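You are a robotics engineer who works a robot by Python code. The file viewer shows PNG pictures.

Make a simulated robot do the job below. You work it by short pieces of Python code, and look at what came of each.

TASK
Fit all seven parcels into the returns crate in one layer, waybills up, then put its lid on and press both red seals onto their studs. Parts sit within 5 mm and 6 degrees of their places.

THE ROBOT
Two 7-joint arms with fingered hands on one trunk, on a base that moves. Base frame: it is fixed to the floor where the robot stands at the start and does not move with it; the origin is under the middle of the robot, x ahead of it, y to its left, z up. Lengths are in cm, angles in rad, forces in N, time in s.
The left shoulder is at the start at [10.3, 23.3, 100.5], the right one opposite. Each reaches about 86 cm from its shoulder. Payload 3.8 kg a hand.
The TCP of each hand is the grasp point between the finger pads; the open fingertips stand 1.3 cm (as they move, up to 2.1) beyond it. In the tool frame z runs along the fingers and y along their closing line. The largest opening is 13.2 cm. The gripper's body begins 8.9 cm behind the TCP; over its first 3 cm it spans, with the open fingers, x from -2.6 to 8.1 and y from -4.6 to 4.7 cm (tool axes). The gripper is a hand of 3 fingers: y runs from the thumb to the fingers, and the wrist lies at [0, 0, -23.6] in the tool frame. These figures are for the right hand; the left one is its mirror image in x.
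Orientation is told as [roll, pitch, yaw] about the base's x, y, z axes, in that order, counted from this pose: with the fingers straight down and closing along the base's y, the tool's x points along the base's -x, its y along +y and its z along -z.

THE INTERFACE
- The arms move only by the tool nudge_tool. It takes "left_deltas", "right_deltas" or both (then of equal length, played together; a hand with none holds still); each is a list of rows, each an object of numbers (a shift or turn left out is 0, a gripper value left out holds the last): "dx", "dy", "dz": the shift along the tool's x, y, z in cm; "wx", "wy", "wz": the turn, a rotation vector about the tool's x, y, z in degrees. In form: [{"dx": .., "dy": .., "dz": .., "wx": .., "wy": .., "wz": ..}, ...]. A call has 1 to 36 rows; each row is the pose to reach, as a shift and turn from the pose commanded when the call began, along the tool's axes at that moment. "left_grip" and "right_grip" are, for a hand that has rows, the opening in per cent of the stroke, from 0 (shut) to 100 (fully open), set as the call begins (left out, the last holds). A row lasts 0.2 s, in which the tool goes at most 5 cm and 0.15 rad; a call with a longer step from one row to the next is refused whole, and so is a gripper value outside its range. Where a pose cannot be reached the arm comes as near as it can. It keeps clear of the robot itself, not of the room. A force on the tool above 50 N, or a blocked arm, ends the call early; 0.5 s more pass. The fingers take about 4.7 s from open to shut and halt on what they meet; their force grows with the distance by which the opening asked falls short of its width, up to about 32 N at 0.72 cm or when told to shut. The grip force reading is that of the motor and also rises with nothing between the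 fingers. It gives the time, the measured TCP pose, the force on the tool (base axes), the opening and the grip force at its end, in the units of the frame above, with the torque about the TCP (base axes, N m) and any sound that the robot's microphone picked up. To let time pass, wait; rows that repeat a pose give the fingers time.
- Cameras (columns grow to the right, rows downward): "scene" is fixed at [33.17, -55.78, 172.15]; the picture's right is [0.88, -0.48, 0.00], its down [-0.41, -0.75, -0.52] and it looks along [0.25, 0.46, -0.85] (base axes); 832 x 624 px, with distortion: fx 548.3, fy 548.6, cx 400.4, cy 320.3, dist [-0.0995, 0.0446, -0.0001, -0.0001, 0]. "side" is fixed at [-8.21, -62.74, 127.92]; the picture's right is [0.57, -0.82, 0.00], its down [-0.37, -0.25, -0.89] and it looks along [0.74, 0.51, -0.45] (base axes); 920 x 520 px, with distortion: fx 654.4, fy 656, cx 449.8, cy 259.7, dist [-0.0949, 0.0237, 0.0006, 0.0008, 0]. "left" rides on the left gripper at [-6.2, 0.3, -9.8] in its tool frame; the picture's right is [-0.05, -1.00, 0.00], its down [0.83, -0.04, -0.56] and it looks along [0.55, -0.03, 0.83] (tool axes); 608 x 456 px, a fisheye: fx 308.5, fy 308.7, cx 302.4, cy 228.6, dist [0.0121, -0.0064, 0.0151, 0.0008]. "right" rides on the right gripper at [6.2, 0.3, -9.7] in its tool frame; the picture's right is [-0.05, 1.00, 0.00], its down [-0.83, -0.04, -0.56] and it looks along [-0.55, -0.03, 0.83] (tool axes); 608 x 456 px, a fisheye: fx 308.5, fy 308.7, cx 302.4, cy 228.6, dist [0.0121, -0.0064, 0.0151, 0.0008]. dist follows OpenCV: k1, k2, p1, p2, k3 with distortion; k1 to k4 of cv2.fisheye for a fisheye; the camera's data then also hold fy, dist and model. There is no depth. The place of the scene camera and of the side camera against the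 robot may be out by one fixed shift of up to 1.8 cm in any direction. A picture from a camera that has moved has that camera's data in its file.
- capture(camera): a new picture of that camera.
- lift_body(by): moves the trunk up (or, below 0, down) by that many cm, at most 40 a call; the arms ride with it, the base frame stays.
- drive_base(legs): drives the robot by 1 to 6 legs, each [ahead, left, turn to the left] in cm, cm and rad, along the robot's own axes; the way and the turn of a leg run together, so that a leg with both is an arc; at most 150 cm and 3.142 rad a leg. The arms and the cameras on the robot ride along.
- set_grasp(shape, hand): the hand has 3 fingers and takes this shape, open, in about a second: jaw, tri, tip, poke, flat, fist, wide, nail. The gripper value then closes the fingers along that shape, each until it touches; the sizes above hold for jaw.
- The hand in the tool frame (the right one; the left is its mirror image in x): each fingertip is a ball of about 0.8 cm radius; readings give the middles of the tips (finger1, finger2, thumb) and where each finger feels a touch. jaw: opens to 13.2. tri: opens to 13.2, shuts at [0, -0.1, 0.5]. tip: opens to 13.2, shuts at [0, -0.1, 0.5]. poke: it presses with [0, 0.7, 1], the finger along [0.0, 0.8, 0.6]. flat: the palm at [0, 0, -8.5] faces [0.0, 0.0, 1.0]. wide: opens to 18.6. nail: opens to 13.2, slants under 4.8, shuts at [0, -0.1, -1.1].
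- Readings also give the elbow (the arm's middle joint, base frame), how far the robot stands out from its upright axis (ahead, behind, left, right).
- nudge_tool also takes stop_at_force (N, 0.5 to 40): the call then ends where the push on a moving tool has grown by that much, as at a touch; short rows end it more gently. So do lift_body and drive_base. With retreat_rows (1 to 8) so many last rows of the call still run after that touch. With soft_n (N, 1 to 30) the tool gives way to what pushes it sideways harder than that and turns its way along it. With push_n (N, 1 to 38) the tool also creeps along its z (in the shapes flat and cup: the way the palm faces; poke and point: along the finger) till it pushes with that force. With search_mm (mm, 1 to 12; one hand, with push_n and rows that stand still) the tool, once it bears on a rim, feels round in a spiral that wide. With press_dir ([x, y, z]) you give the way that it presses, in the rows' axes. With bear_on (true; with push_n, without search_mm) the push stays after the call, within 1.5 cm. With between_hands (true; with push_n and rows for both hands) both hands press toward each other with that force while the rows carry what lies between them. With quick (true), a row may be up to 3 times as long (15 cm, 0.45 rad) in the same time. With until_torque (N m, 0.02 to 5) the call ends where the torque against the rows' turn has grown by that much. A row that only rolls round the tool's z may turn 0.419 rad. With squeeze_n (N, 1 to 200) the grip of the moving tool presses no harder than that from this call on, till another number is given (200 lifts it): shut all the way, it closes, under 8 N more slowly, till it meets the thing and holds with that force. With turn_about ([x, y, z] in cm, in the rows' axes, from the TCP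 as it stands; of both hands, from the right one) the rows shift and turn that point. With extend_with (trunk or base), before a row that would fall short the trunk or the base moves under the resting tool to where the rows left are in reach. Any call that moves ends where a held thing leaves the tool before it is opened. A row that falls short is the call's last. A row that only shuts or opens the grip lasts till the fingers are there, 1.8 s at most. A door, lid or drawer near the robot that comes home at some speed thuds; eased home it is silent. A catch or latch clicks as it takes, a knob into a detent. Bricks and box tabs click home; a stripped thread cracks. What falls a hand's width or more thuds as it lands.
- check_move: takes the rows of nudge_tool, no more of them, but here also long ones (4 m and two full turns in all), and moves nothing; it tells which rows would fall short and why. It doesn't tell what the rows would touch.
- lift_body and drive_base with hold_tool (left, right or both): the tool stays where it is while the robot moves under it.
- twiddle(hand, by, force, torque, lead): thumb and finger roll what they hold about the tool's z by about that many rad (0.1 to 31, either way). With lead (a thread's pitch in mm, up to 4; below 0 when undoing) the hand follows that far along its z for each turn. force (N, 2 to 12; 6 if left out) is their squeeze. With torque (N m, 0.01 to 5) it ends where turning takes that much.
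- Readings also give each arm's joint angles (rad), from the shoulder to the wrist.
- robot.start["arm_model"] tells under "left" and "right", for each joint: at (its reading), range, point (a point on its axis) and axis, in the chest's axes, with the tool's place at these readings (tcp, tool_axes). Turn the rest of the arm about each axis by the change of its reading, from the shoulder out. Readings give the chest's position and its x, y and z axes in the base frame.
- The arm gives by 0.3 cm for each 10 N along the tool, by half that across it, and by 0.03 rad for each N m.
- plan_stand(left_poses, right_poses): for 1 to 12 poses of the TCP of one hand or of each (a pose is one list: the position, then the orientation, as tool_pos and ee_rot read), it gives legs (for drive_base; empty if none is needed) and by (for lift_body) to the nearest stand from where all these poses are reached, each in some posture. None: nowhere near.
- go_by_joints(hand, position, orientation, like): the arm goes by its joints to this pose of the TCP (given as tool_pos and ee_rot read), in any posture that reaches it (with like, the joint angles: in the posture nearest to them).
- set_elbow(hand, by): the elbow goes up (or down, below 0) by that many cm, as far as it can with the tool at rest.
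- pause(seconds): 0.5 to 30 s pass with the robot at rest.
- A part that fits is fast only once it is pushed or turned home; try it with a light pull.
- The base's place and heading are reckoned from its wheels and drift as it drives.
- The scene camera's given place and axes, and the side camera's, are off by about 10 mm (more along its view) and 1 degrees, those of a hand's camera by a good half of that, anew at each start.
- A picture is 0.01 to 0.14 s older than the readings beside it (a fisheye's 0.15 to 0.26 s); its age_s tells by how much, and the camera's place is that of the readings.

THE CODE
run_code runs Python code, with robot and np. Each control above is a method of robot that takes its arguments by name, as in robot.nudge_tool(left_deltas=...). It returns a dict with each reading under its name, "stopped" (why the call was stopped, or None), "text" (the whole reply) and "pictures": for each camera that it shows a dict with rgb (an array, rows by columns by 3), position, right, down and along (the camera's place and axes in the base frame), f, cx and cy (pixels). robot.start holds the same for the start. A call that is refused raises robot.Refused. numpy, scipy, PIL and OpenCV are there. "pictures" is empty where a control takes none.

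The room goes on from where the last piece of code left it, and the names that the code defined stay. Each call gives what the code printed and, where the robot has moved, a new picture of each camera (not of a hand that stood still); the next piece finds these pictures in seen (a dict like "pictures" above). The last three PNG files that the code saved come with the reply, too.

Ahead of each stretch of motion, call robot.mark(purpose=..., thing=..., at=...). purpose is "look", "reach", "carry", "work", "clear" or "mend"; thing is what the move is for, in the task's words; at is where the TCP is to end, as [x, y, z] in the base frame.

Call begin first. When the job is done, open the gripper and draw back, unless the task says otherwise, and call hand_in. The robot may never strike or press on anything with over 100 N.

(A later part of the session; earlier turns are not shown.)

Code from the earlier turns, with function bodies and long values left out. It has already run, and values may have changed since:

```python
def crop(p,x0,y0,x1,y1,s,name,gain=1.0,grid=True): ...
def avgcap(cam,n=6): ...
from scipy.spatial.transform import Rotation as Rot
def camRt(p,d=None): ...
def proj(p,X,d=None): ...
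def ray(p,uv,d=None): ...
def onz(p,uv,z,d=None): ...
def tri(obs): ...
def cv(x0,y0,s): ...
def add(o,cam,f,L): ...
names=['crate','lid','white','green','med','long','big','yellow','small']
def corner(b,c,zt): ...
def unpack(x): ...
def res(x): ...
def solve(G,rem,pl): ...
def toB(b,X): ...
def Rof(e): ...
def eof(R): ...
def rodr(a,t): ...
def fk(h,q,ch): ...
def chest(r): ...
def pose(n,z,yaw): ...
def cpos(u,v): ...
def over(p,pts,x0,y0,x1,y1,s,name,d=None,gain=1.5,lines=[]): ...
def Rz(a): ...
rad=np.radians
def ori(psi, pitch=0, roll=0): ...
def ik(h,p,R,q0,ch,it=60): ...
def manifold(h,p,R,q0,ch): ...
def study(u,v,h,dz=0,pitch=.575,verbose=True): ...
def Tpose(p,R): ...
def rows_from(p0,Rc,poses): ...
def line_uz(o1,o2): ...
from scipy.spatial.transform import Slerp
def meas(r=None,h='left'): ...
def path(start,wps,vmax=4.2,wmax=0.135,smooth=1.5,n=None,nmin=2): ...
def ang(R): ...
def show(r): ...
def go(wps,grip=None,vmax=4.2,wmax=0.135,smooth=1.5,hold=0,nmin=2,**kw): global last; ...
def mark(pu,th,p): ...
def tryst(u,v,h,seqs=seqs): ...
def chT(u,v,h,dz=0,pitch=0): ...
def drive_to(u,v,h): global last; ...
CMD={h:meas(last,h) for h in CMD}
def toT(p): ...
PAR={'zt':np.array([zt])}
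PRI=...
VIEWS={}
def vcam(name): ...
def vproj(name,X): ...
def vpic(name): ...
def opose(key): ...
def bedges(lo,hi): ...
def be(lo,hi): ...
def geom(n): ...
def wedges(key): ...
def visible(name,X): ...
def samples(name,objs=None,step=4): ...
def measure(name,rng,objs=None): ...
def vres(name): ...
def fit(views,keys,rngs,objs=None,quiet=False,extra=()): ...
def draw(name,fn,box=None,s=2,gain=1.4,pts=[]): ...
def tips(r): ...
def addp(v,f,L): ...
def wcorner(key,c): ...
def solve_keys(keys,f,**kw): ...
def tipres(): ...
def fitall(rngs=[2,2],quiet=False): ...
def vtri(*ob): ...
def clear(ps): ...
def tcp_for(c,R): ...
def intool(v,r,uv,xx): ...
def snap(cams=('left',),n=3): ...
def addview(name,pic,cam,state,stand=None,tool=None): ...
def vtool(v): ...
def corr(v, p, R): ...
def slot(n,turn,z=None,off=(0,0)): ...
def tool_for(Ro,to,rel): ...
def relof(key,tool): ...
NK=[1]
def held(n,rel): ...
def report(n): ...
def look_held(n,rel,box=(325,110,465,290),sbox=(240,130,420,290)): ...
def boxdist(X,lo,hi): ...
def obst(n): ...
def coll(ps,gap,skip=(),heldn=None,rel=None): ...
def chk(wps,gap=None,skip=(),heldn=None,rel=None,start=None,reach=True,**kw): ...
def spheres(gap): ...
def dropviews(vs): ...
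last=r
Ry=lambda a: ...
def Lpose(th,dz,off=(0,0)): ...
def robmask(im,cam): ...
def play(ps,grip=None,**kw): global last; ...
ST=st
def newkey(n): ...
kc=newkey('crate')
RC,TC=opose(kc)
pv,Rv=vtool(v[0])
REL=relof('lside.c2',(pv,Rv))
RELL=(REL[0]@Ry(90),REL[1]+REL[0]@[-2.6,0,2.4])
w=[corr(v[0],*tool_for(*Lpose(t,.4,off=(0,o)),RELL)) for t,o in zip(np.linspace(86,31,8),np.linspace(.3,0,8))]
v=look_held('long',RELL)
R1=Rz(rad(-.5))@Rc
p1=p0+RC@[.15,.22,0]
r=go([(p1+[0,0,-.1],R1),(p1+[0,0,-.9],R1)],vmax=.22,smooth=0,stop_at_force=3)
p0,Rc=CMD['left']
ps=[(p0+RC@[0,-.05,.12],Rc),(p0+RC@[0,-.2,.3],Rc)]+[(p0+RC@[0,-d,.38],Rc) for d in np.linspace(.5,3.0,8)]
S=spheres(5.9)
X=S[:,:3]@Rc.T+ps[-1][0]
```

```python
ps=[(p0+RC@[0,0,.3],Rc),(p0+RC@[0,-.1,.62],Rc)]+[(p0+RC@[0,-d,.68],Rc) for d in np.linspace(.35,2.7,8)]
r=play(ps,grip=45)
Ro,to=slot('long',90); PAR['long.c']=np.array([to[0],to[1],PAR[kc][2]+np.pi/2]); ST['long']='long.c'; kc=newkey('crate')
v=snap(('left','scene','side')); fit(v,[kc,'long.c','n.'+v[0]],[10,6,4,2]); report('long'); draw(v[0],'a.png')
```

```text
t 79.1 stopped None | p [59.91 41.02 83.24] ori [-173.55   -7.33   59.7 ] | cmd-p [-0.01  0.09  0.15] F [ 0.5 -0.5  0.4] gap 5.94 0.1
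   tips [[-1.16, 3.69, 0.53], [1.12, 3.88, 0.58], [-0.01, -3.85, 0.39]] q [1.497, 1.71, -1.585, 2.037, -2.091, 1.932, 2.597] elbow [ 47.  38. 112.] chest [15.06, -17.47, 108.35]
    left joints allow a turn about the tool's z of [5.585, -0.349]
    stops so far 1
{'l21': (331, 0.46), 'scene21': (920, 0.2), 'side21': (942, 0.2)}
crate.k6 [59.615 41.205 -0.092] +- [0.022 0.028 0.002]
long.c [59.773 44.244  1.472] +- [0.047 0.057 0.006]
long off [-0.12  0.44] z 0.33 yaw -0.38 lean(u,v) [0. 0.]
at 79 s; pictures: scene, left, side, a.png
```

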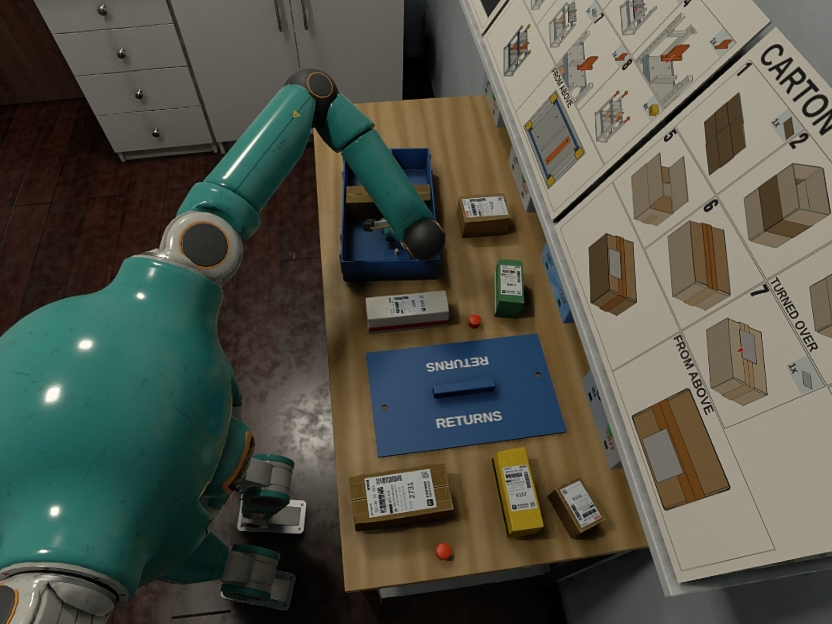

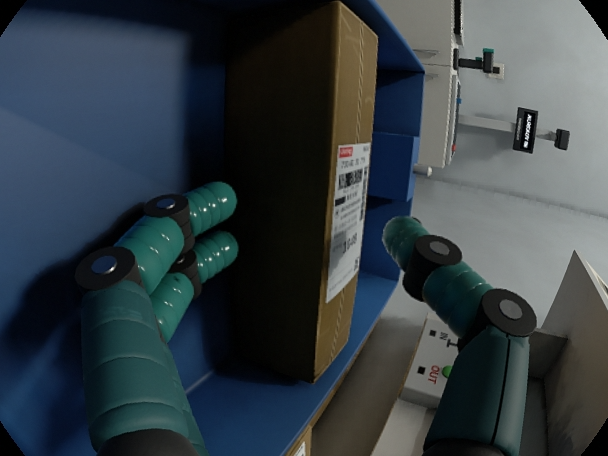

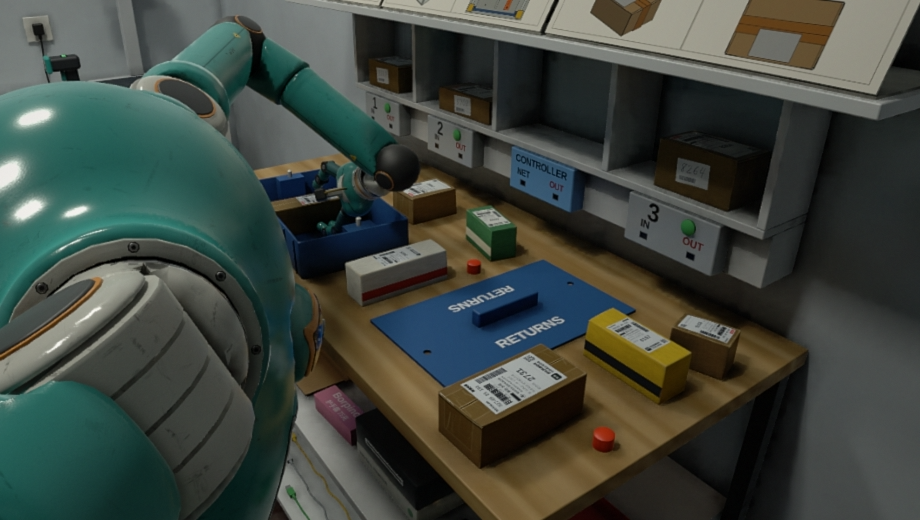

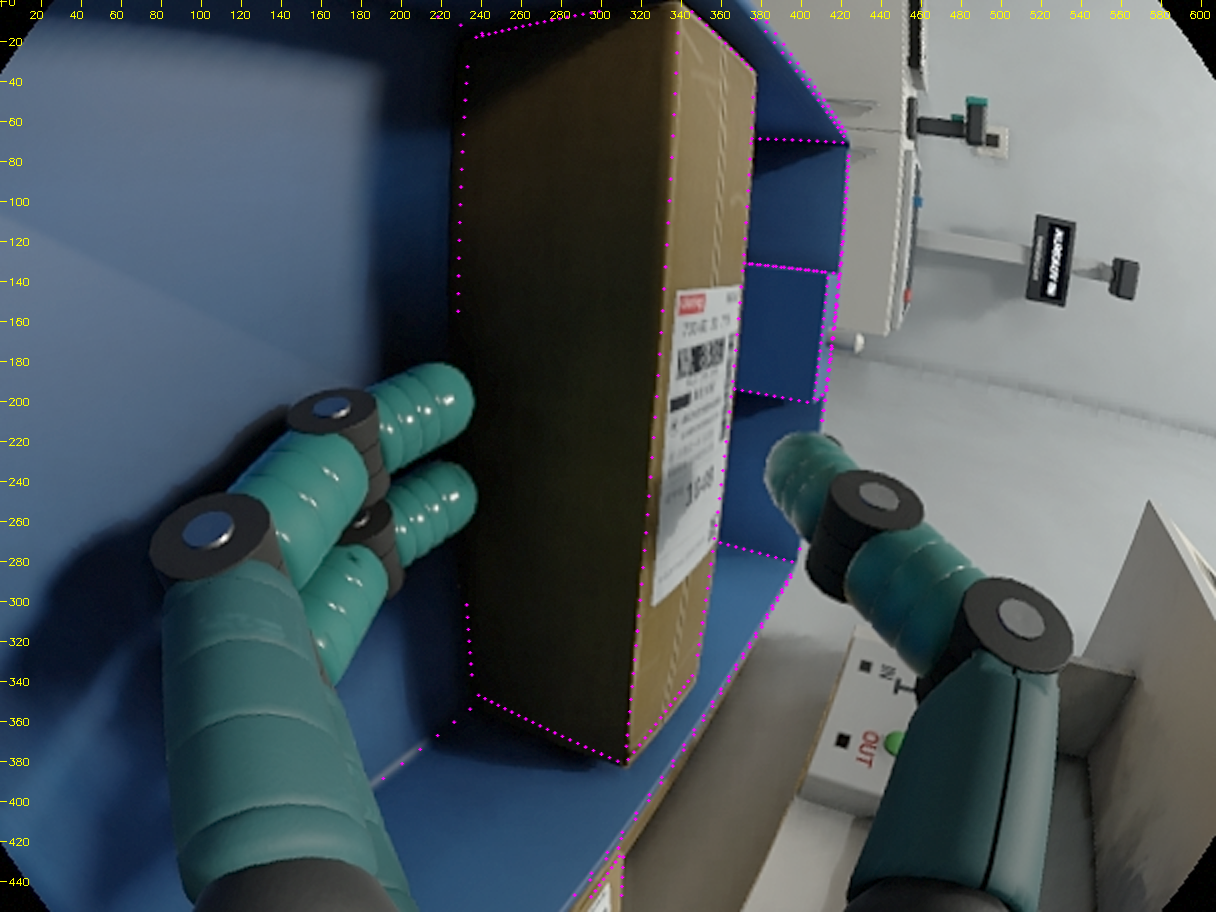

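```python
RC,TC=opose(kc); Ro,to=opose('long.c')
Rg=ori(174.5,-10,0); pg=tcp_for(to+[0,0,3.0],Rg)
p0,Rc=CMD['left']; sl=Slerp([0,1],Rot.from_matrix([Rc,Rg]))
w=[(p0+RC@[0,.3,1.0],sl(.12).as_matrix()),(p0+RC@[0,2.2,1.0],sl(.5).as_matrix()),(pg+[0,0,1.2],sl(.9).as_matrix()),(pg,Rg)]
c=coll(path(CMD['left'],w,n=60,vmax=1,wmax=.12,smooth=.3)[6:],6.8); print(c)
if min(x[0] for x in c.values())>0.25:
    r=go(w,grip=52,vmax=1,wmax=.12,smooth=.3)
    v0=v; v=snap(('left','scene','side')); fit(v,[kc,'long.c','n.'+v[0]],[10,6,4,2]); report('long'); draw(v[0],'a.png')
    pv,Rv=vtool(v[0]); RC,TC=opose(kc); print((np.array(last['left_fingertips'])@Rv.T+pv-TC)@RC)
```

```text
{'hand-table': (1.51, 0), 'hand-crate': (1.19, 0), 'hand-long': (0.76, 35)}
t 81.7 stopped None | p [59.95 44.22 81.93] ori [174.24 -10.26   0.11] | cmd-p [-0.09 -0.03 -0.11] F [-0.2  0.8 -0.5] gap 6.82 0.0
   tips [[-1.19, 4.17, 0.48], [1.17, 4.19, 0.62], [0.0, -4.39, 0.44]] q [1.513, 2.066, -1.616, 1.609, -1.197, 1.253, 1.484] elbow [ 37.  41. 118.] chest [15.06, -17.47, 108.35]
    left joints allow a turn about the tool's z of [4.363, -1.396]
    stops so far 1
{'l22': (427, 0.3), 'scene22': (1013, 0.2), 'side22': (971, 0.22)}
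crate.k6 [59.613 41.239 -0.092] +- [0.019 0.023 0.001]
long.c [60.047 44.092  1.489] +- [0.044 0.03  0.002]
long off [0.17 0.28] z 0.33 yaw 0.6 lean(u,v) [0. 0.]
[[-1.412 -1.196  3.628]
 [ 0.885 -1.236  3.071]
 [-0.157  7.353  3.471]]
at 82 s; pictures: scene, left, side, a.png
```

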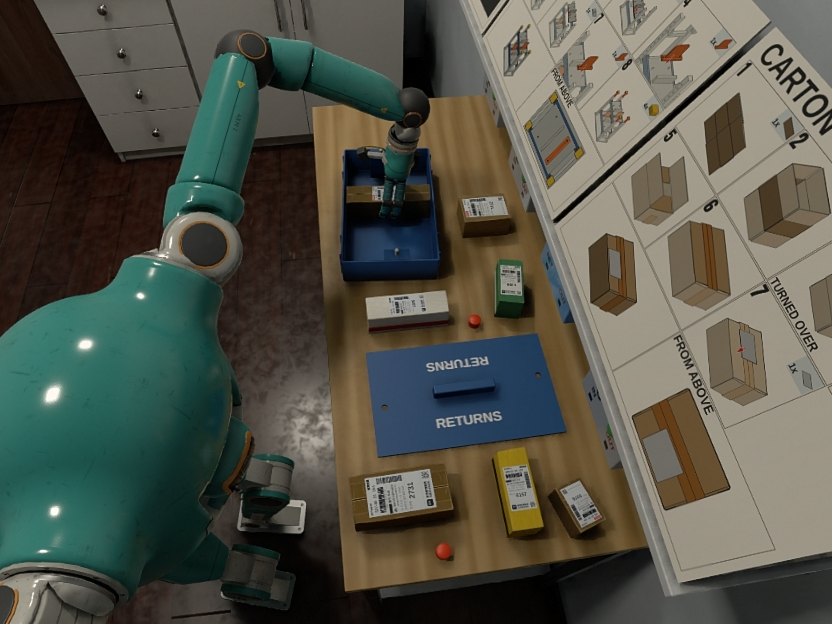

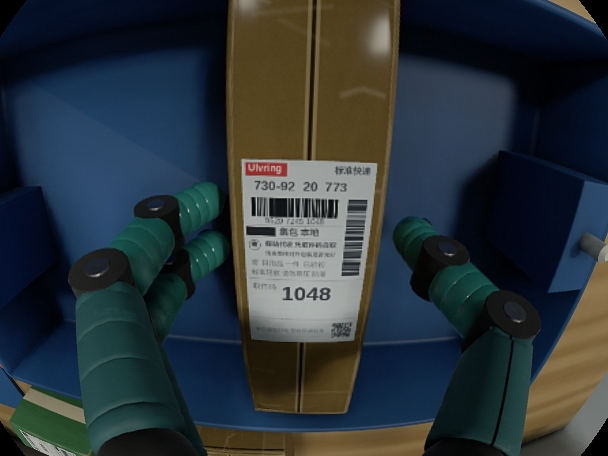

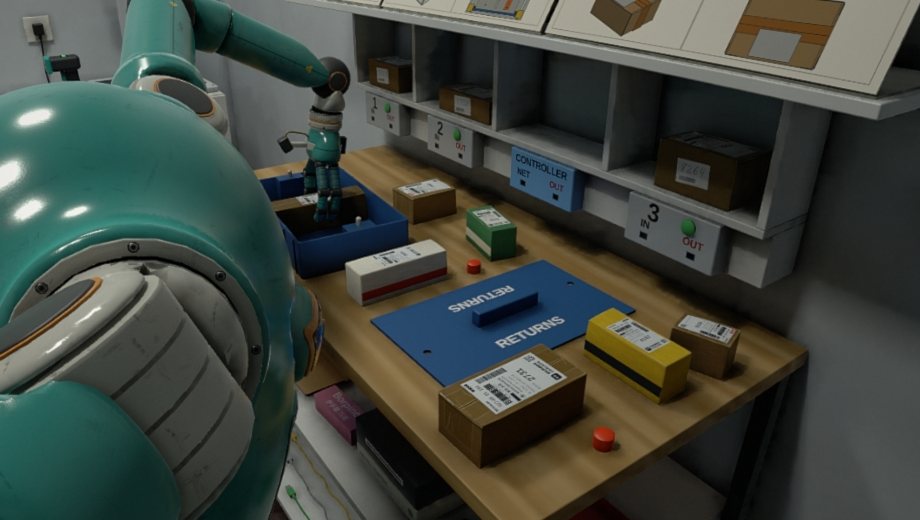

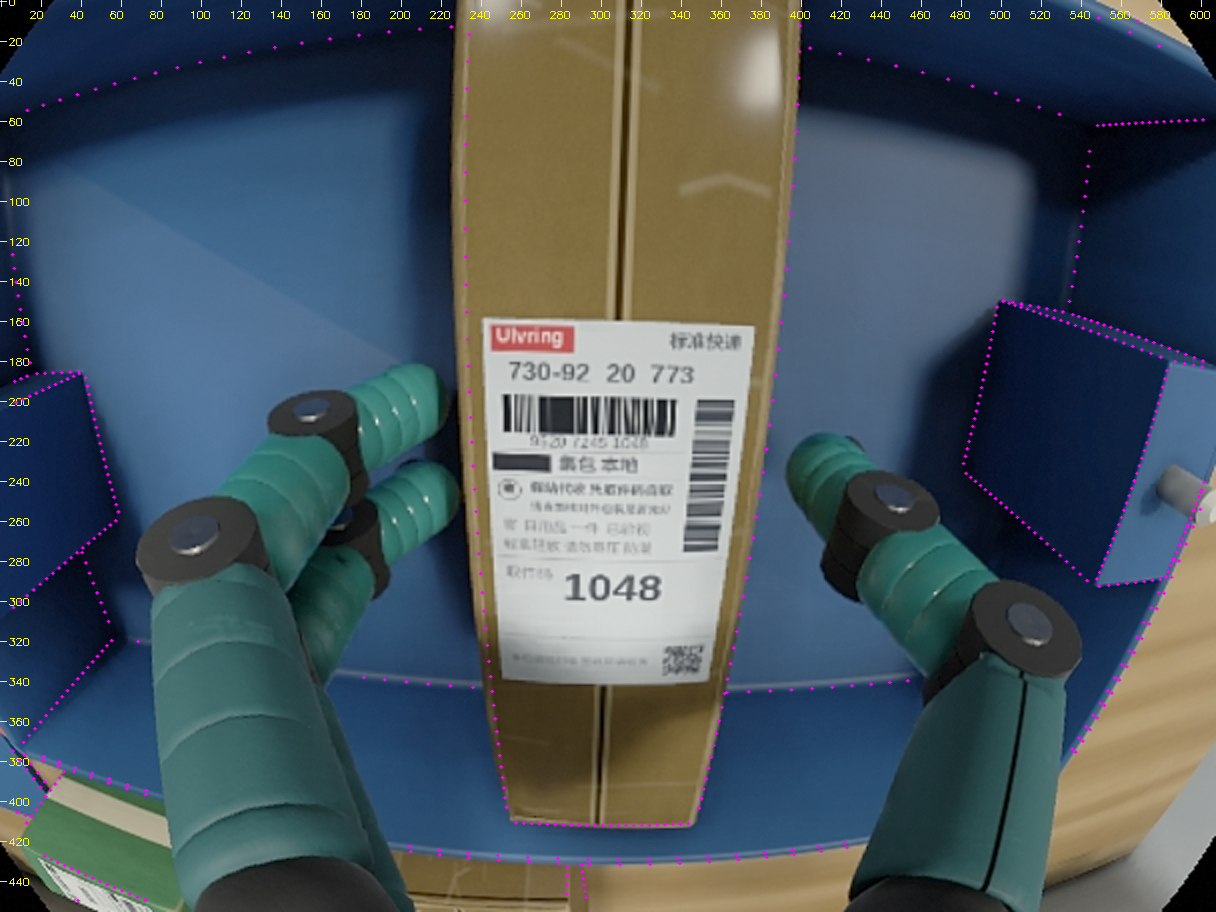

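```python
PAR['crate.w'][1]=.5; PRI['crate.w']=(np.array([.3,.5,5,13.15,1.3]),[.05,.2,.1,.1,.03])
dropviews([k for k in VIEWS if k[-2:] in('15','16','20') ]+['scene12','side12','scene8','side8','scene21','side21'])
def prune():
    used={k for V in VIEWS.values() for k in V['state'].values()}|set(ST.values())
    for k in list(PAR):
        if k.split('.')[0] in names+['lside'] and not k.endswith(('.d','.w')) and k not in used: del PAR[k]
prune()
fitall([6,4,3,2],quiet=True)
for k in ['zt','crate.w','cam.left',kc]+[n+'.d' for n in names+['lside']]+[k for k in PAR if k.startswith('n.l')]: print(k,PAR[k])
report('long'); draw(v[0],'a.png')
pv,Rv=vtool(v[0]); RC,TC=opose(kc); print((np.array(last['left_fingertips'])@Rv.T+pv-TC)@RC)
```

```text
zt [77.93]
crate.w [ 0.247  0.352  4.98  13.168  1.322]
cam.left [-0.314 -0.315 -0.392  0.009  0.005  0.003]
crate.k6 [59.693 41.195 -0.092]
crate.d [19.114 32.204  6.486]
lid.d [33.192 20.05   0.467]
white.d [15.185  4.82   5.323]
green.d [ 4.787 10.005  5.622]
med.d [9.982 7.402 5.204]
long.d [ 4.803 17.799  5.372]
big.d [15.204  7.441  5.645]
yellow.d [ 4.815 12.586  5.585]
small.d [4.782 7.39  5.057]
lside.d [ 5.383 17.795  4.8  ]
n.l0 [ 0.031 -0.056 -0.041  0.001  0.002 -0.002]
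n.l1 [ 0.017  0.018 -0.023 -0.     0.002 -0.002]
n.l2 [-0.023  0.013 -0.072  0.003 -0.004  0.004]
n.l3 [ 0.001  0.03  -0.074  0.    -0.    -0.   ]
n.l4 [ 0.09   0.266  0.04  -0.001 -0.002  0.001]
n.l5 [ 0.045  0.246  0.057 -0.004  0.     0.004]
n.l6 [ 0.12  -0.148  0.026 -0.001  0.001 -0.001]
n.l8 [ 0.033 -0.086 -0.019  0.     0.003 -0.002]
n.l9 [-0.149 -0.015 -0.212  0.001 -0.002 -0.003]
n.l10 [-0.01  -0.029 -0.002 -0.001 -0.001 -0.002]
n.l12 [ 0.074 -0.035 -0.025 -0.     0.002  0.   ]
n.l14 [ 0.164 -0.109  0.072  0.001  0.002 -0.001]
n.l17 [ 0.052 -0.069  0.113  0.001  0.    -0.   ]
n.l18 [-0.126  0.035  0.061  0.002  0.005  0.005]
n.l19 [-0.002 -0.082  0.094  0.    -0.001 -0.001]
n.l21 [-0.075 -0.014  0.13   0.001 -0.002  0.001]
n.l22 [-0.043 -0.106 -0.032 -0.001 -0.001  0.001]
long off [0.01 0.21] z 0.35 yaw 0.42 lean(u,v) [0. 0.]
[[-1.421 -1.187  3.723]
 [ 0.877 -1.228  3.167]
 [-0.161  7.362  3.563]]
at 82 s; pictures: a.png
```

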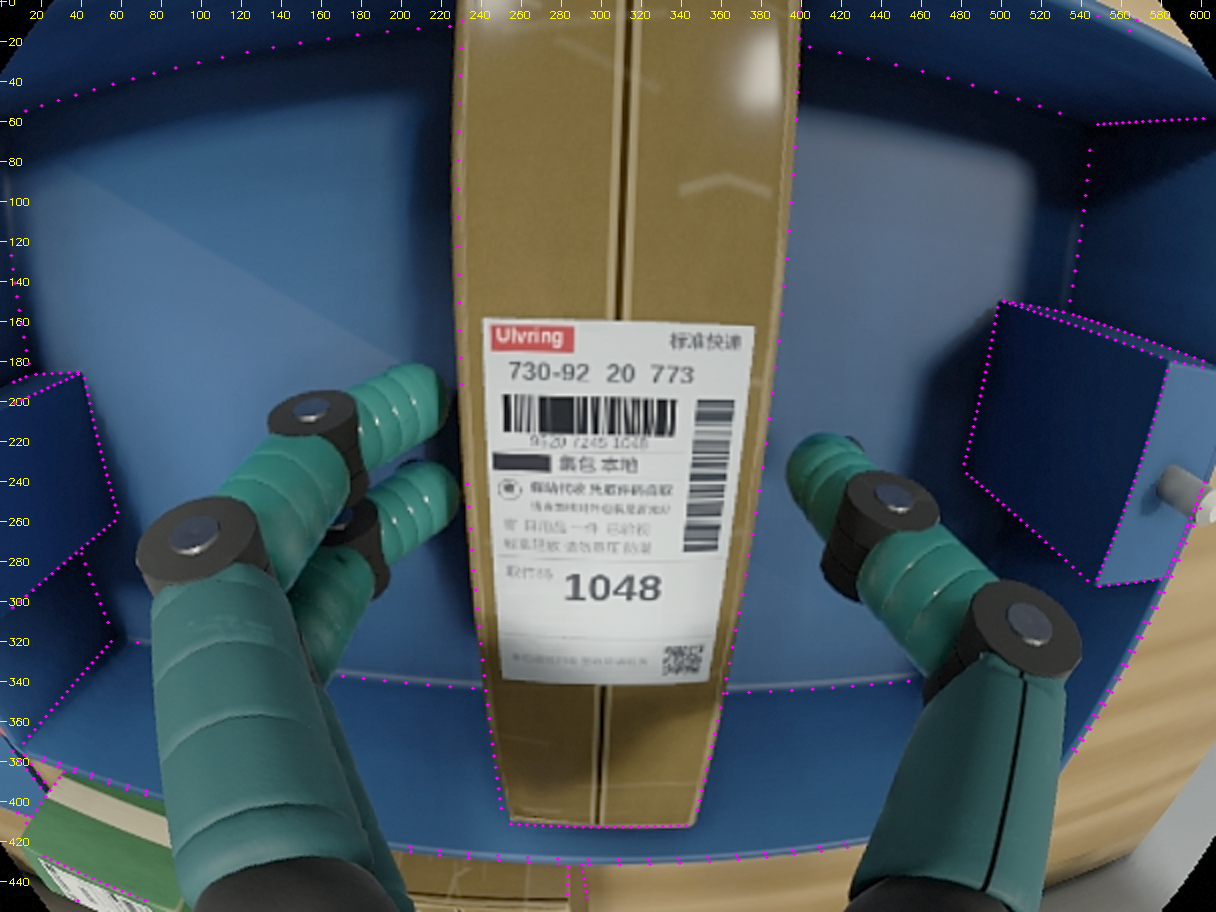

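```python
p0,Rc=CMD['left']; p1=p0+RC@[.4,-1.42,-.5]
mark('work','long brown parcel',p1)
r=go([(p0+RC@[.4,-1.0,-.5],Rc),(p1,Rc)],vmax=.4,smooth=0)
k=newkey('long'); PAR[k][:2]+=(RC@[0,-.15,0])[:2]
v=snap(('left','scene','side')); fit(v,[k,'n.'+v[0]],[8,6,4,2]); report('long')
```

```text
t 83.5 stopped None | p [60.17 42.78 81.34] ori [174.24 -10.26   0.23] | cmd-p [-0.05 -0.04 -0.02] F [-0.2  0.5 -1. ] gap 6.85 0.0
   tips [[-1.19, 4.17, 0.48], [1.17, 4.19, 0.62], [0.0, -4.39, 0.44]] q [1.508, 2.056, -1.604, 1.649, -1.213, 1.241, 1.536] elbow [ 37.  41. 118.] chest [15.06, -17.46, 108.35]
    left_touch [None, None, [-0.03, -3.52, 0.36]]
    left joints allow a turn about the tool's z of [4.538, -1.396]
    stops so far 1
{'l23': (385, 0.36), 'scene23': (1014, 0.22), 'side23': (970, 0.21)}
long.c7 [59.993 43.938  1.493] +- [0.04  0.027 0.002]
long off [0.05 0.16] z 0.35 yaw 0.85 lean(u,v) [0. 0.]
at 84 s; pictures: scene, left, side
```

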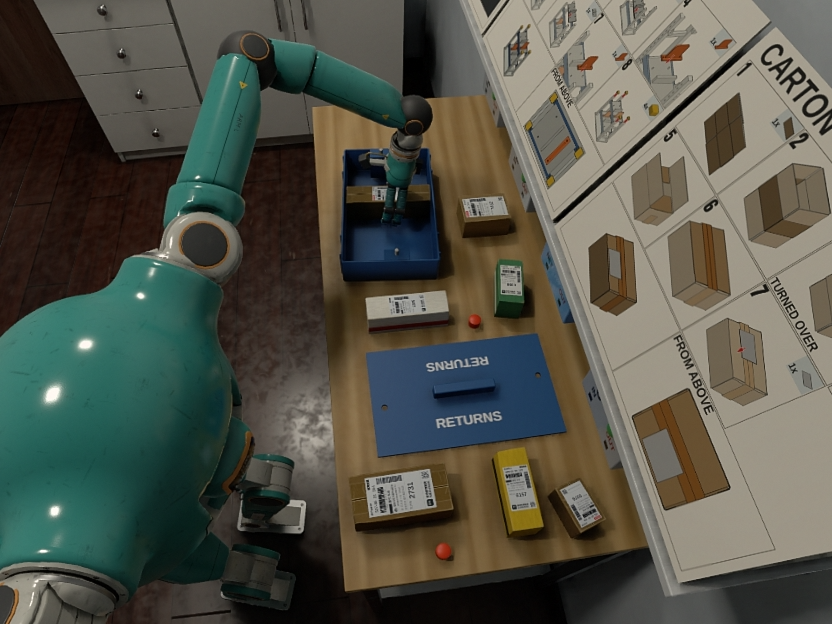

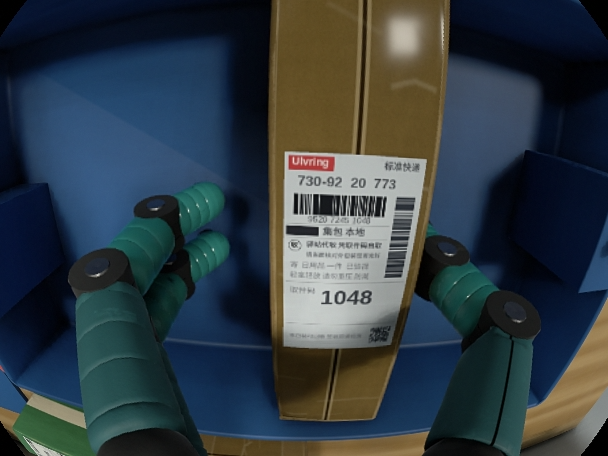

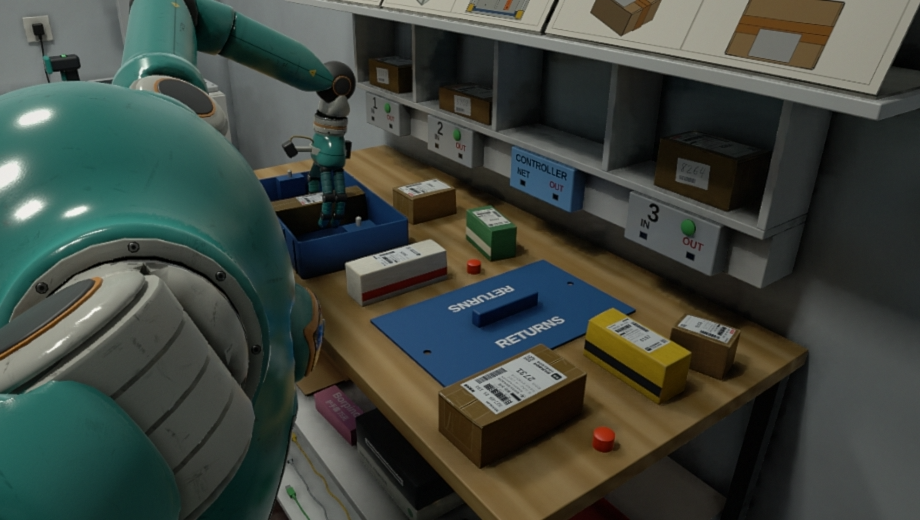

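```python
p0,Rc=CMD['left']
r=play([(p0+RC@[.5,.15,0],Rc),(p0+RC@[1.3,.1,0],Rc),(p0+RC@[1.4,-.05,0],Rc),(p0+RC@[1.4,-.19,0],Rc)])
k=newkey('long'); PAR[k][:2]+=(RC@[0,-.15,0])[:2]
dropviews(v)
v=snap(('left','scene','side')); fit(v,[k,'n.'+v[0]],[8,6,4,2]); report('long'); draw(v[0],'a.png')
```

```text
t 84.7 stopped None | p [61.34 42.42 81.3 ] ori [174.24 -10.26   0.23] | cmd-p [ 0.15 -0.    0.02] F [ 1.1  0.4 -0.4] gap 6.81 0.1
   tips [[-1.19, 4.17, 0.48], [1.17, 4.19, 0.62], [-0.08, -4.28, 0.39]] q [1.51, 2.018, -1.587, 1.607, -1.213, 1.262, 1.539] elbow [ 39.  41. 117.] chest [15.06, -17.46, 108.35]
    left_touch [None, None, [0.03, -3.46, 0.35]]
    left joints allow a turn about the tool's z of [4.538, -1.396]
    stops so far 1
{'l24': (363, 0.42), 'scene24': (1014, 0.21), 'side24': (970, 0.21)}
long.c8 [60.006 43.805  1.488] +- [0.038 0.027 0.002]
long off [0.07 0.03] z 0.35 yaw 0.52 lean(u,v) [0. 0.]
at 85 s; pictures: scene, left, side, a.png
```

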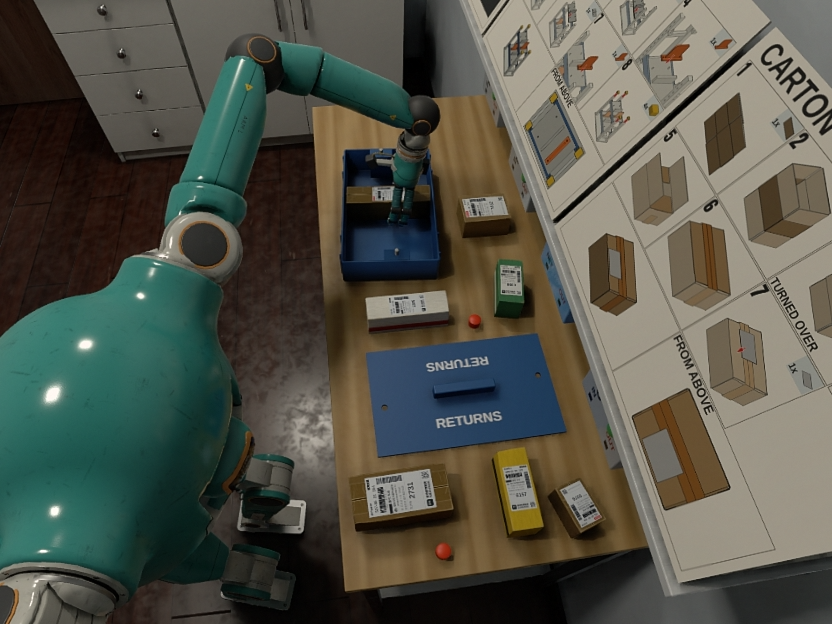

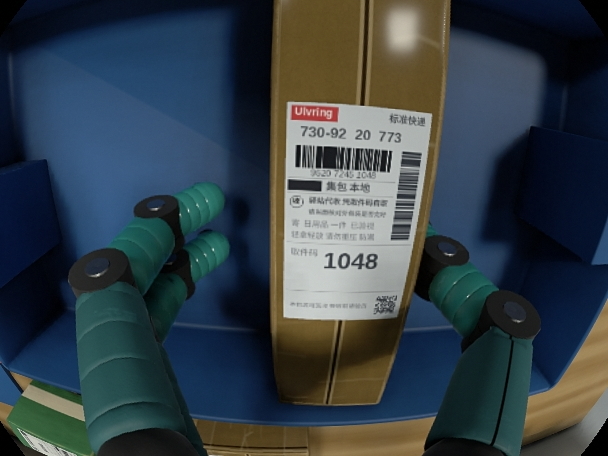

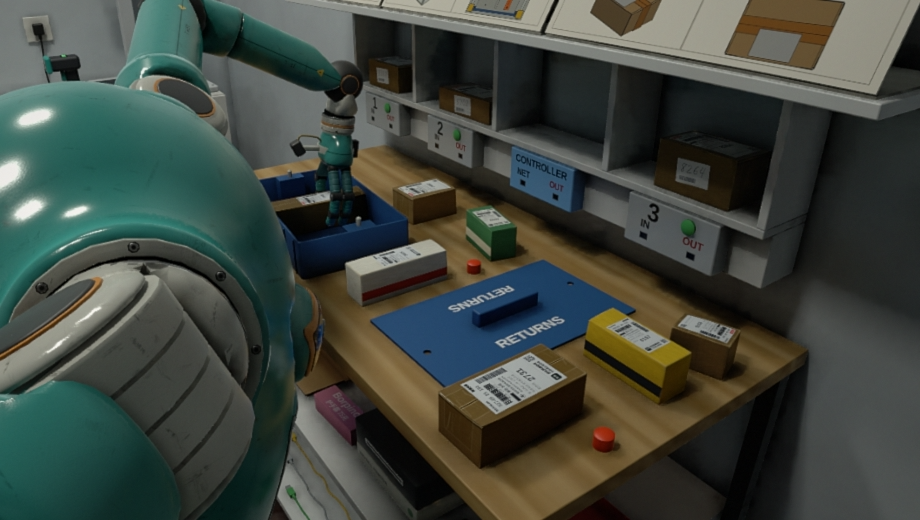

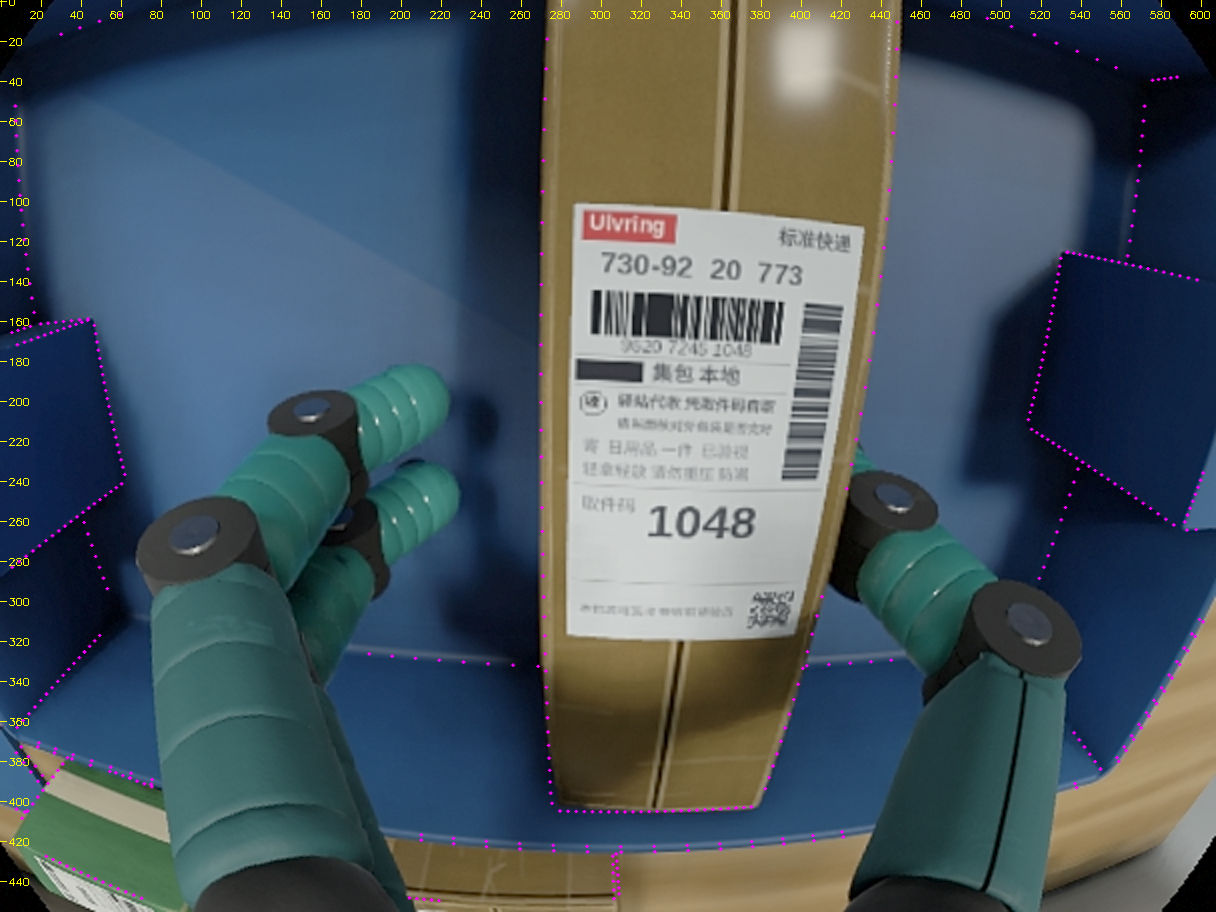

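```python
_sph=spheres
def spheres(gap):
    S=_sph(gap); S[[3,12,21],3]=1.1; S[[0,9,18],3]=.9; return S
def grasp(n,turn,pitch,depth,roll=0,shift=(0,0)):
    Ro,to=opose(ST[n]); R=ori(turn+np.degrees(PAR[ST[n]][2]),pitch,roll)
    return tcp_for(to+Ro@[shift[0],shift[1],PAR[n+'.d'][2]-depth],R),R
pg,Rg=grasp('yellow',90,-10,2.0)
p0,Rc=CMD['left']
w=[(p0+RC@[0,.9,.5],Rc),(p0+RC@[0,.9,6.5],Rc),([61,36,90.5],ori(165,-10)),([68,-10,90],ori(100,-10,6)),(pg+[-.5,.5,5.6],ori(90,-10,8)),(pg+[0,0,4.0],ori(90,-10,5))]
chk(w,gap=6.2,smooth=1,wmax=.14); chk([(pg+[0,0,2.5],Rg),(pg,Rg)],start=w[-1],gap=6.2,reach=False)
```

```text
20 {'hand-table': (2.02, 0), 'hand-crate': (1.67, 0), 'hand-long': (-0.36, 0), 'hand-yellow': (1.16, 59), 'hand-small': (2.52, 59)} every row is in reach
4 {'hand-yellow': (0.59, 39), 'hand-small': (0.79, 59), 'hand-shelf': (2.93, 19), 'hand-table': (2.41, 59)}
at 85 s; pictures: scene, side
```

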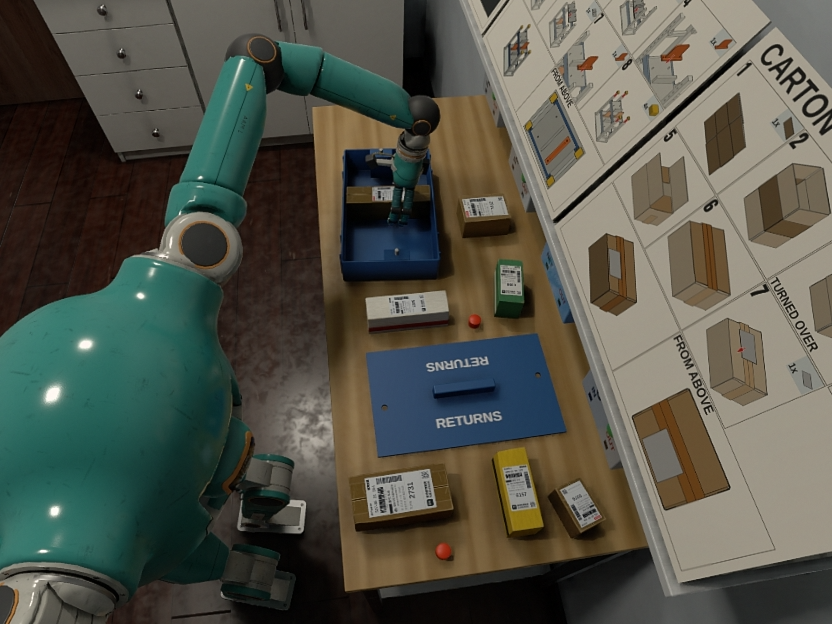

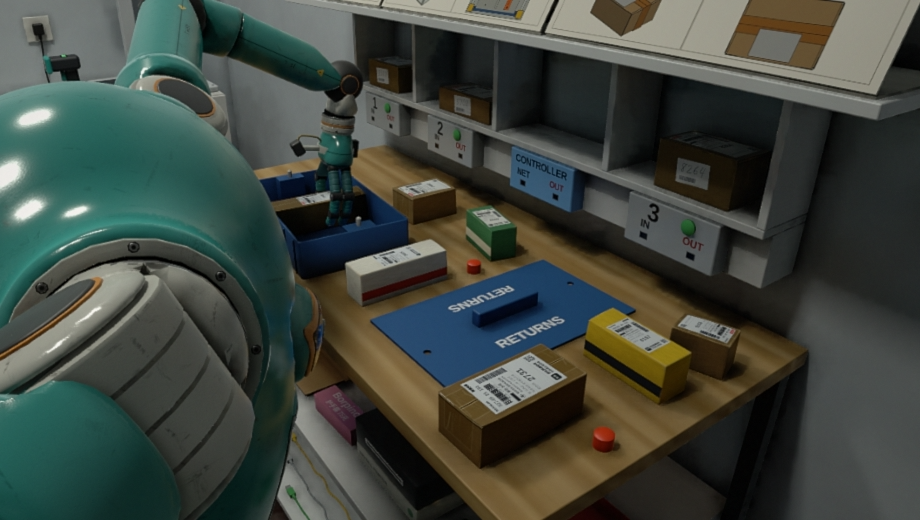

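```python
mark('clear','long brown parcel',w[1][0])
r=play([(p0+RC@[0,.6,.05],Rc),(p0+RC@[0,.95,.9],Rc),(p0+RC@[0,.95,3],Rc),(p0+RC@[0,.9,6.5],Rc)])
mark('reach','yellow parcel',pg)
r=go(w[2:],grip=47,smooth=1.5,wmax=.14)
def refine(n,cams=('left','scene','side'),show=True):
    v=snap(cams); fit(v,['n.'+v[0]],[8,5],quiet=True); fit(v,[ST[n],'n.'+v[0]],[5,3,2]); print('vis-cmd',vtool(v[0])[0]-CMD['left'][0],ang(vtool(v[0])[1]))
    if show: draw(v[0],'a.png')
    return v
v=refine('yellow')
```

```text
t 85.9 stopped None | p [61.7  43.35 87.81] ori [174.36 -10.26   0.23] | cmd-p [-0.12 -0.04  0.01] F [-0.6  0.3  0.2] gap 6.79 0.1
   tips [[-1.19, 4.17, 0.48], [1.17, 4.19, 0.62], [-0.08, -4.28, 0.39]] q [1.672, 2.08, -1.566, 1.578, -1.234, 1.463, 1.517] elbow [ 37.  41. 118.] chest [15.04, -17.51, 108.34]
    left joints allow a turn about the tool's z of [4.538, -1.396]
    stops so far 1
t 90.2 stopped None | p [ 72.54 -20.63  85.87] ori [89.79 -9.97  4.93] | cmd-p [0.44 0.12 0.12] F [ 0.3 -0.3  0.3] gap 6.17 0.1
   tips [[-1.27, 3.91, 0.55], [1.14, 3.86, 0.52], [0.0, -4.08, 0.4]] q [2.03, 0.517, -1.375, 1.23, -1.627, 1.67, 1.346] elbow [ 61.   4. 110.] chest [15.01, -17.62, 108.29]
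    left joints allow a turn about the tool's z of [4.189, -1.571]
    stops so far 1
{'l25': (409, 0.43), 'scene25': (774, 0.22), 'side25': (988, 0.24)}
yellow.0 [ 73.025 -20.462  -0.005] +- [0.017 0.017 0.003]
vis-cmd [-0.533 -0.275 -0.193] [ 89.825 -10.111   4.84 ]
at 90 s; pictures: scene, left, side, a.png
```

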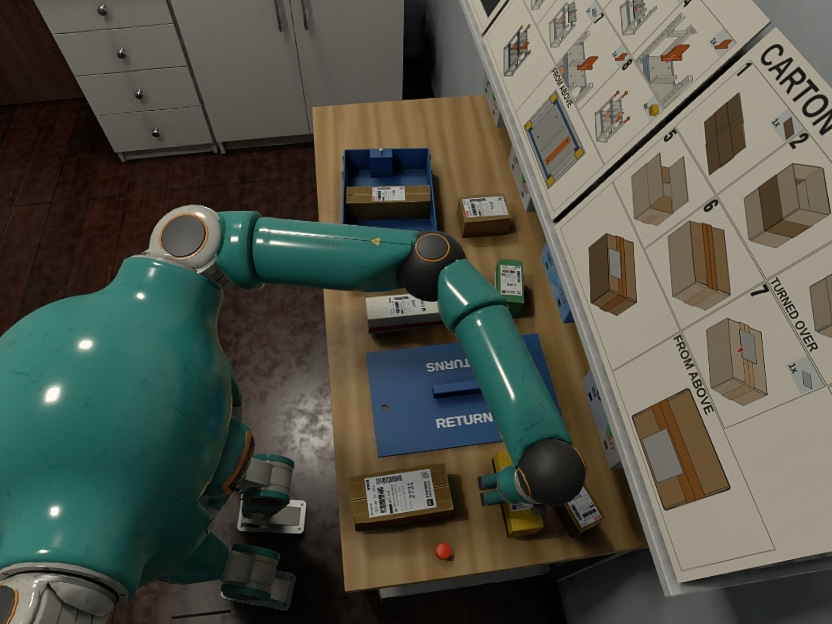

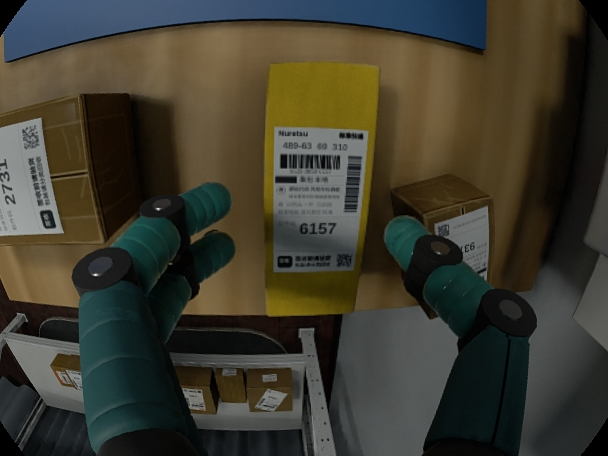

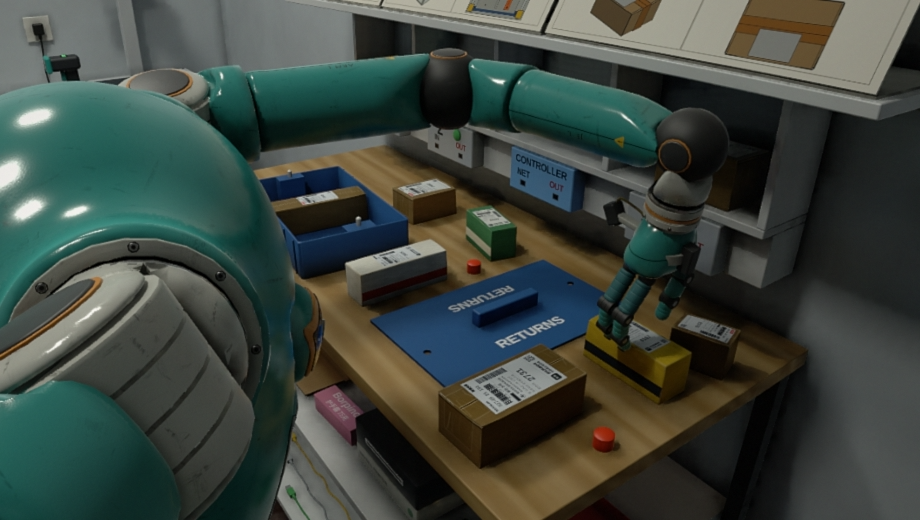

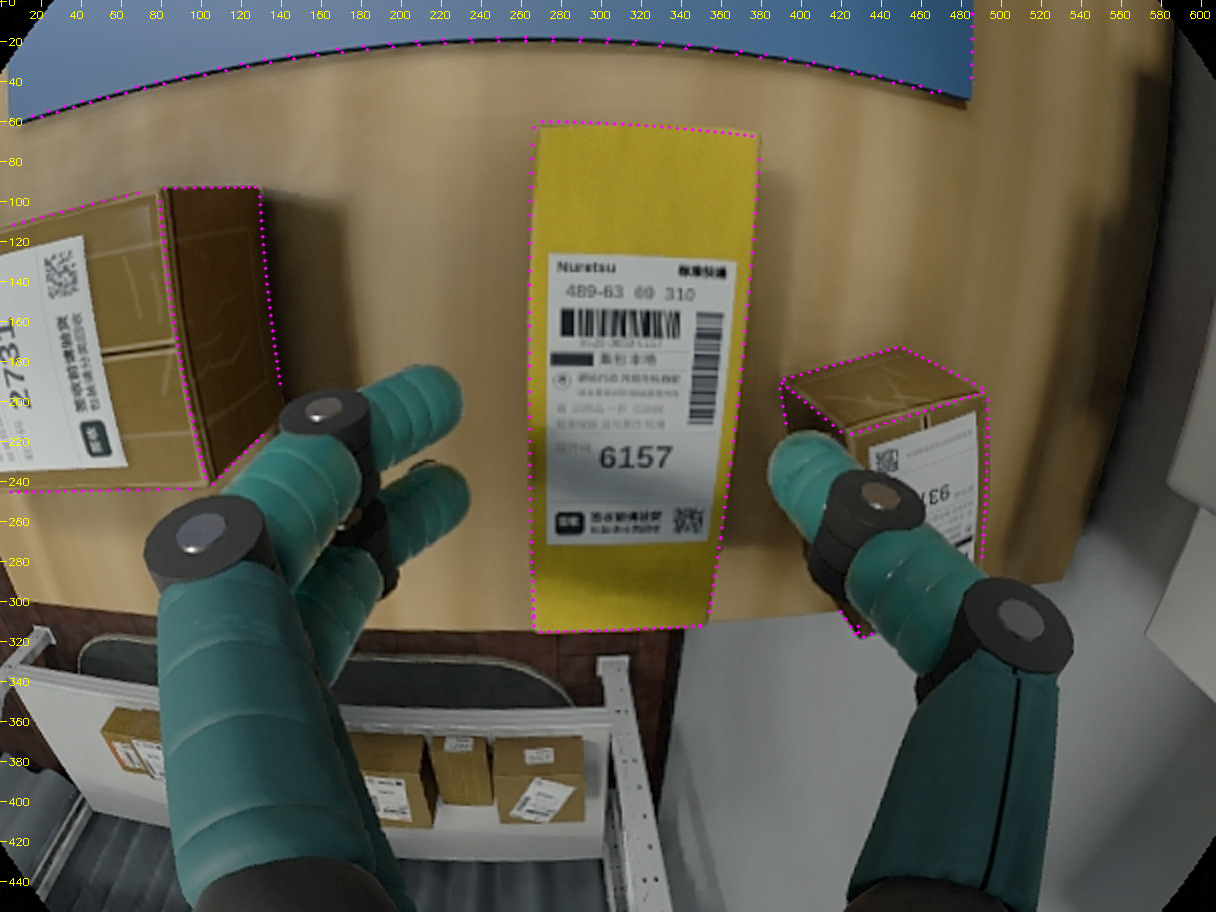

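```python
p0=np.array([77.69,54.88,81.91]); R_=ori(90.3,-22,0); ph_=np.array([60.1,43.35,89.03]); Rh_=ori(174.5,-22)
w_=[(p0+[0,0,1.8],R_),(p0+[-1,0,5],ori(90,-22,10)),(p0+[-2.8,-.3,8.8],ori(91,-22,14)),([66,49,91.2],ori(112,-22,6)),(ph_+[.8,.5,2],ori(155,-22,0)),(ph_+[0,0,1.2],Rh_),(ph_,Rh_)]
rel_=relof('long.0',(p0,R_))
for p,R in path((p0,R_),w_,vmax=2.5,wmax=.12,smooth=1)[:11]: print(p.round(1),ang(R).round(0),coll([(p,R)],4.5,heldn='long',rel=rel_))
```

```text
[77.7 54.9 82.7] [ 90. -22.   0.] {'hand-table': (2.89, 0), 'hand-crate': (1.52, 0), 'held-table': (0.77, 0)}
[77.5 54.9 84.2] [ 90. -22.   2.] {'hand-crate': (1.62, 0), 'held-table': (2.2, 0)}
[76.9 54.9 86.3] [ 90. -22.   8.] {'hand-shelf': (2.27, 0), 'hand-crate': (2.09, 0)}
[76.  54.8 88.4] [ 90. -22.  12.] {'hand-shelf': (2.46, 0), 'hand-crate': (2.65, 0)}
[74.9 54.5 90.3] [ 91. -22.  13.] {}
[73.1 53.4 90.8] [ 95. -22.  12.] {'held-crate': (2.26, 0)}
[71.1 52.2 90.9] [100. -22.  11.] {'held-crate': (2.2, 0)}
[69.  50.9 91. ] [105. -22.   9.] {'held-crate': (2.35, 0)}
[67.1 49.7 91.1] [110. -22.   7.] {'held-crate': (2.52, 0)}
[65.7 48.7 91.2] [115. -22.   6.] {'held-crate': (0.93, 0)}
[64.9 47.9 91.2] [121. -22.   5.] {'held-crate': (0.95, 0)}
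at 90 s; pictures: none, as the robot has not moved
```

```python
def sync(v): CMD['left']=vtool(v); VIEWS[v]['cmd']=CMD['left']
def close(n=8,**kw):
    r=play([CMD['left']],grip=0,**kw)
    if r['left_finger_force']<0.85*SQ[0] and not r['stopped']: r=play([CMD['left']]*3)
    return r
SQ=[26]
sync(v[0])
pg,Rg=grasp('yellow',90,-10,1.9)
r=go([(pg+[0,0,2.8],Rg),(pg,Rg)],vmax=1.2,smooth=.3)
r=close()
k=newkey('yellow'); v=refine('yellow'); REL=relof(k,vtool(v[0]))
```

```text
t 91.7 stopped None | p [ 73.2  -20.24  82.31] ori [ 89.56 -10.03   0.  ] | cmd-p [-0.22 -0.3  -0.22] F [-1.8  0.4  0.1] gap 6.17 0.1
   tips [[-1.27, 3.91, 0.55], [1.14, 3.86, 0.52], [0.0, -4.08, 0.4]] q [1.97, 0.471, -1.382, 1.098, -1.604, 1.648, 1.253] elbow [ 61.   3. 108.] chest [15.02, -17.64, 108.29]
    left joints allow a turn about the tool's z of [4.189, -1.745]
    stops so far 1
t 93.1 stopped None | p [ 73.23 -20.23  82.32] ori [ 89.56 -10.03   0.11] | cmd-p [-0.25 -0.31 -0.23] F [ 0.5 -0.   0.6] gap 4.43 26.0
   tips [[-1.22, 3.03, 0.44], [1.18, 3.01, 0.48], [-0.03, -2.98, 0.48]] q [1.972, 0.471, -1.382, 1.1, -1.604, 1.648, 1.253] elbow [ 61.   3. 108.] chest [15.02, -17.64, 108.29]
    left_mean force [-0.11, 0.07, 0.17]
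    left_touch [[-1.15, 2.48, 0.54], [1.12, 2.55, 0.45], [-0.05, -2.39, 0.37]]
    right_mean force [0.06, 0.1, 0.09]
    left joints allow a turn about the tool's z of [4.189, -1.745]
    stops so far 1
{'l26': (385, 0.29), 'scene26': (796, 0.25), 'side26': (988, 0.24)}
yellow.k9 [ 73.071 -20.451  -0.008] +- [0.016 0.013 0.002]
vis-cmd [0.033 0.099 0.2  ] [ 89.55  -10.164  -0.018]
at 93 s; pictures: scene, left, side, a.png
```

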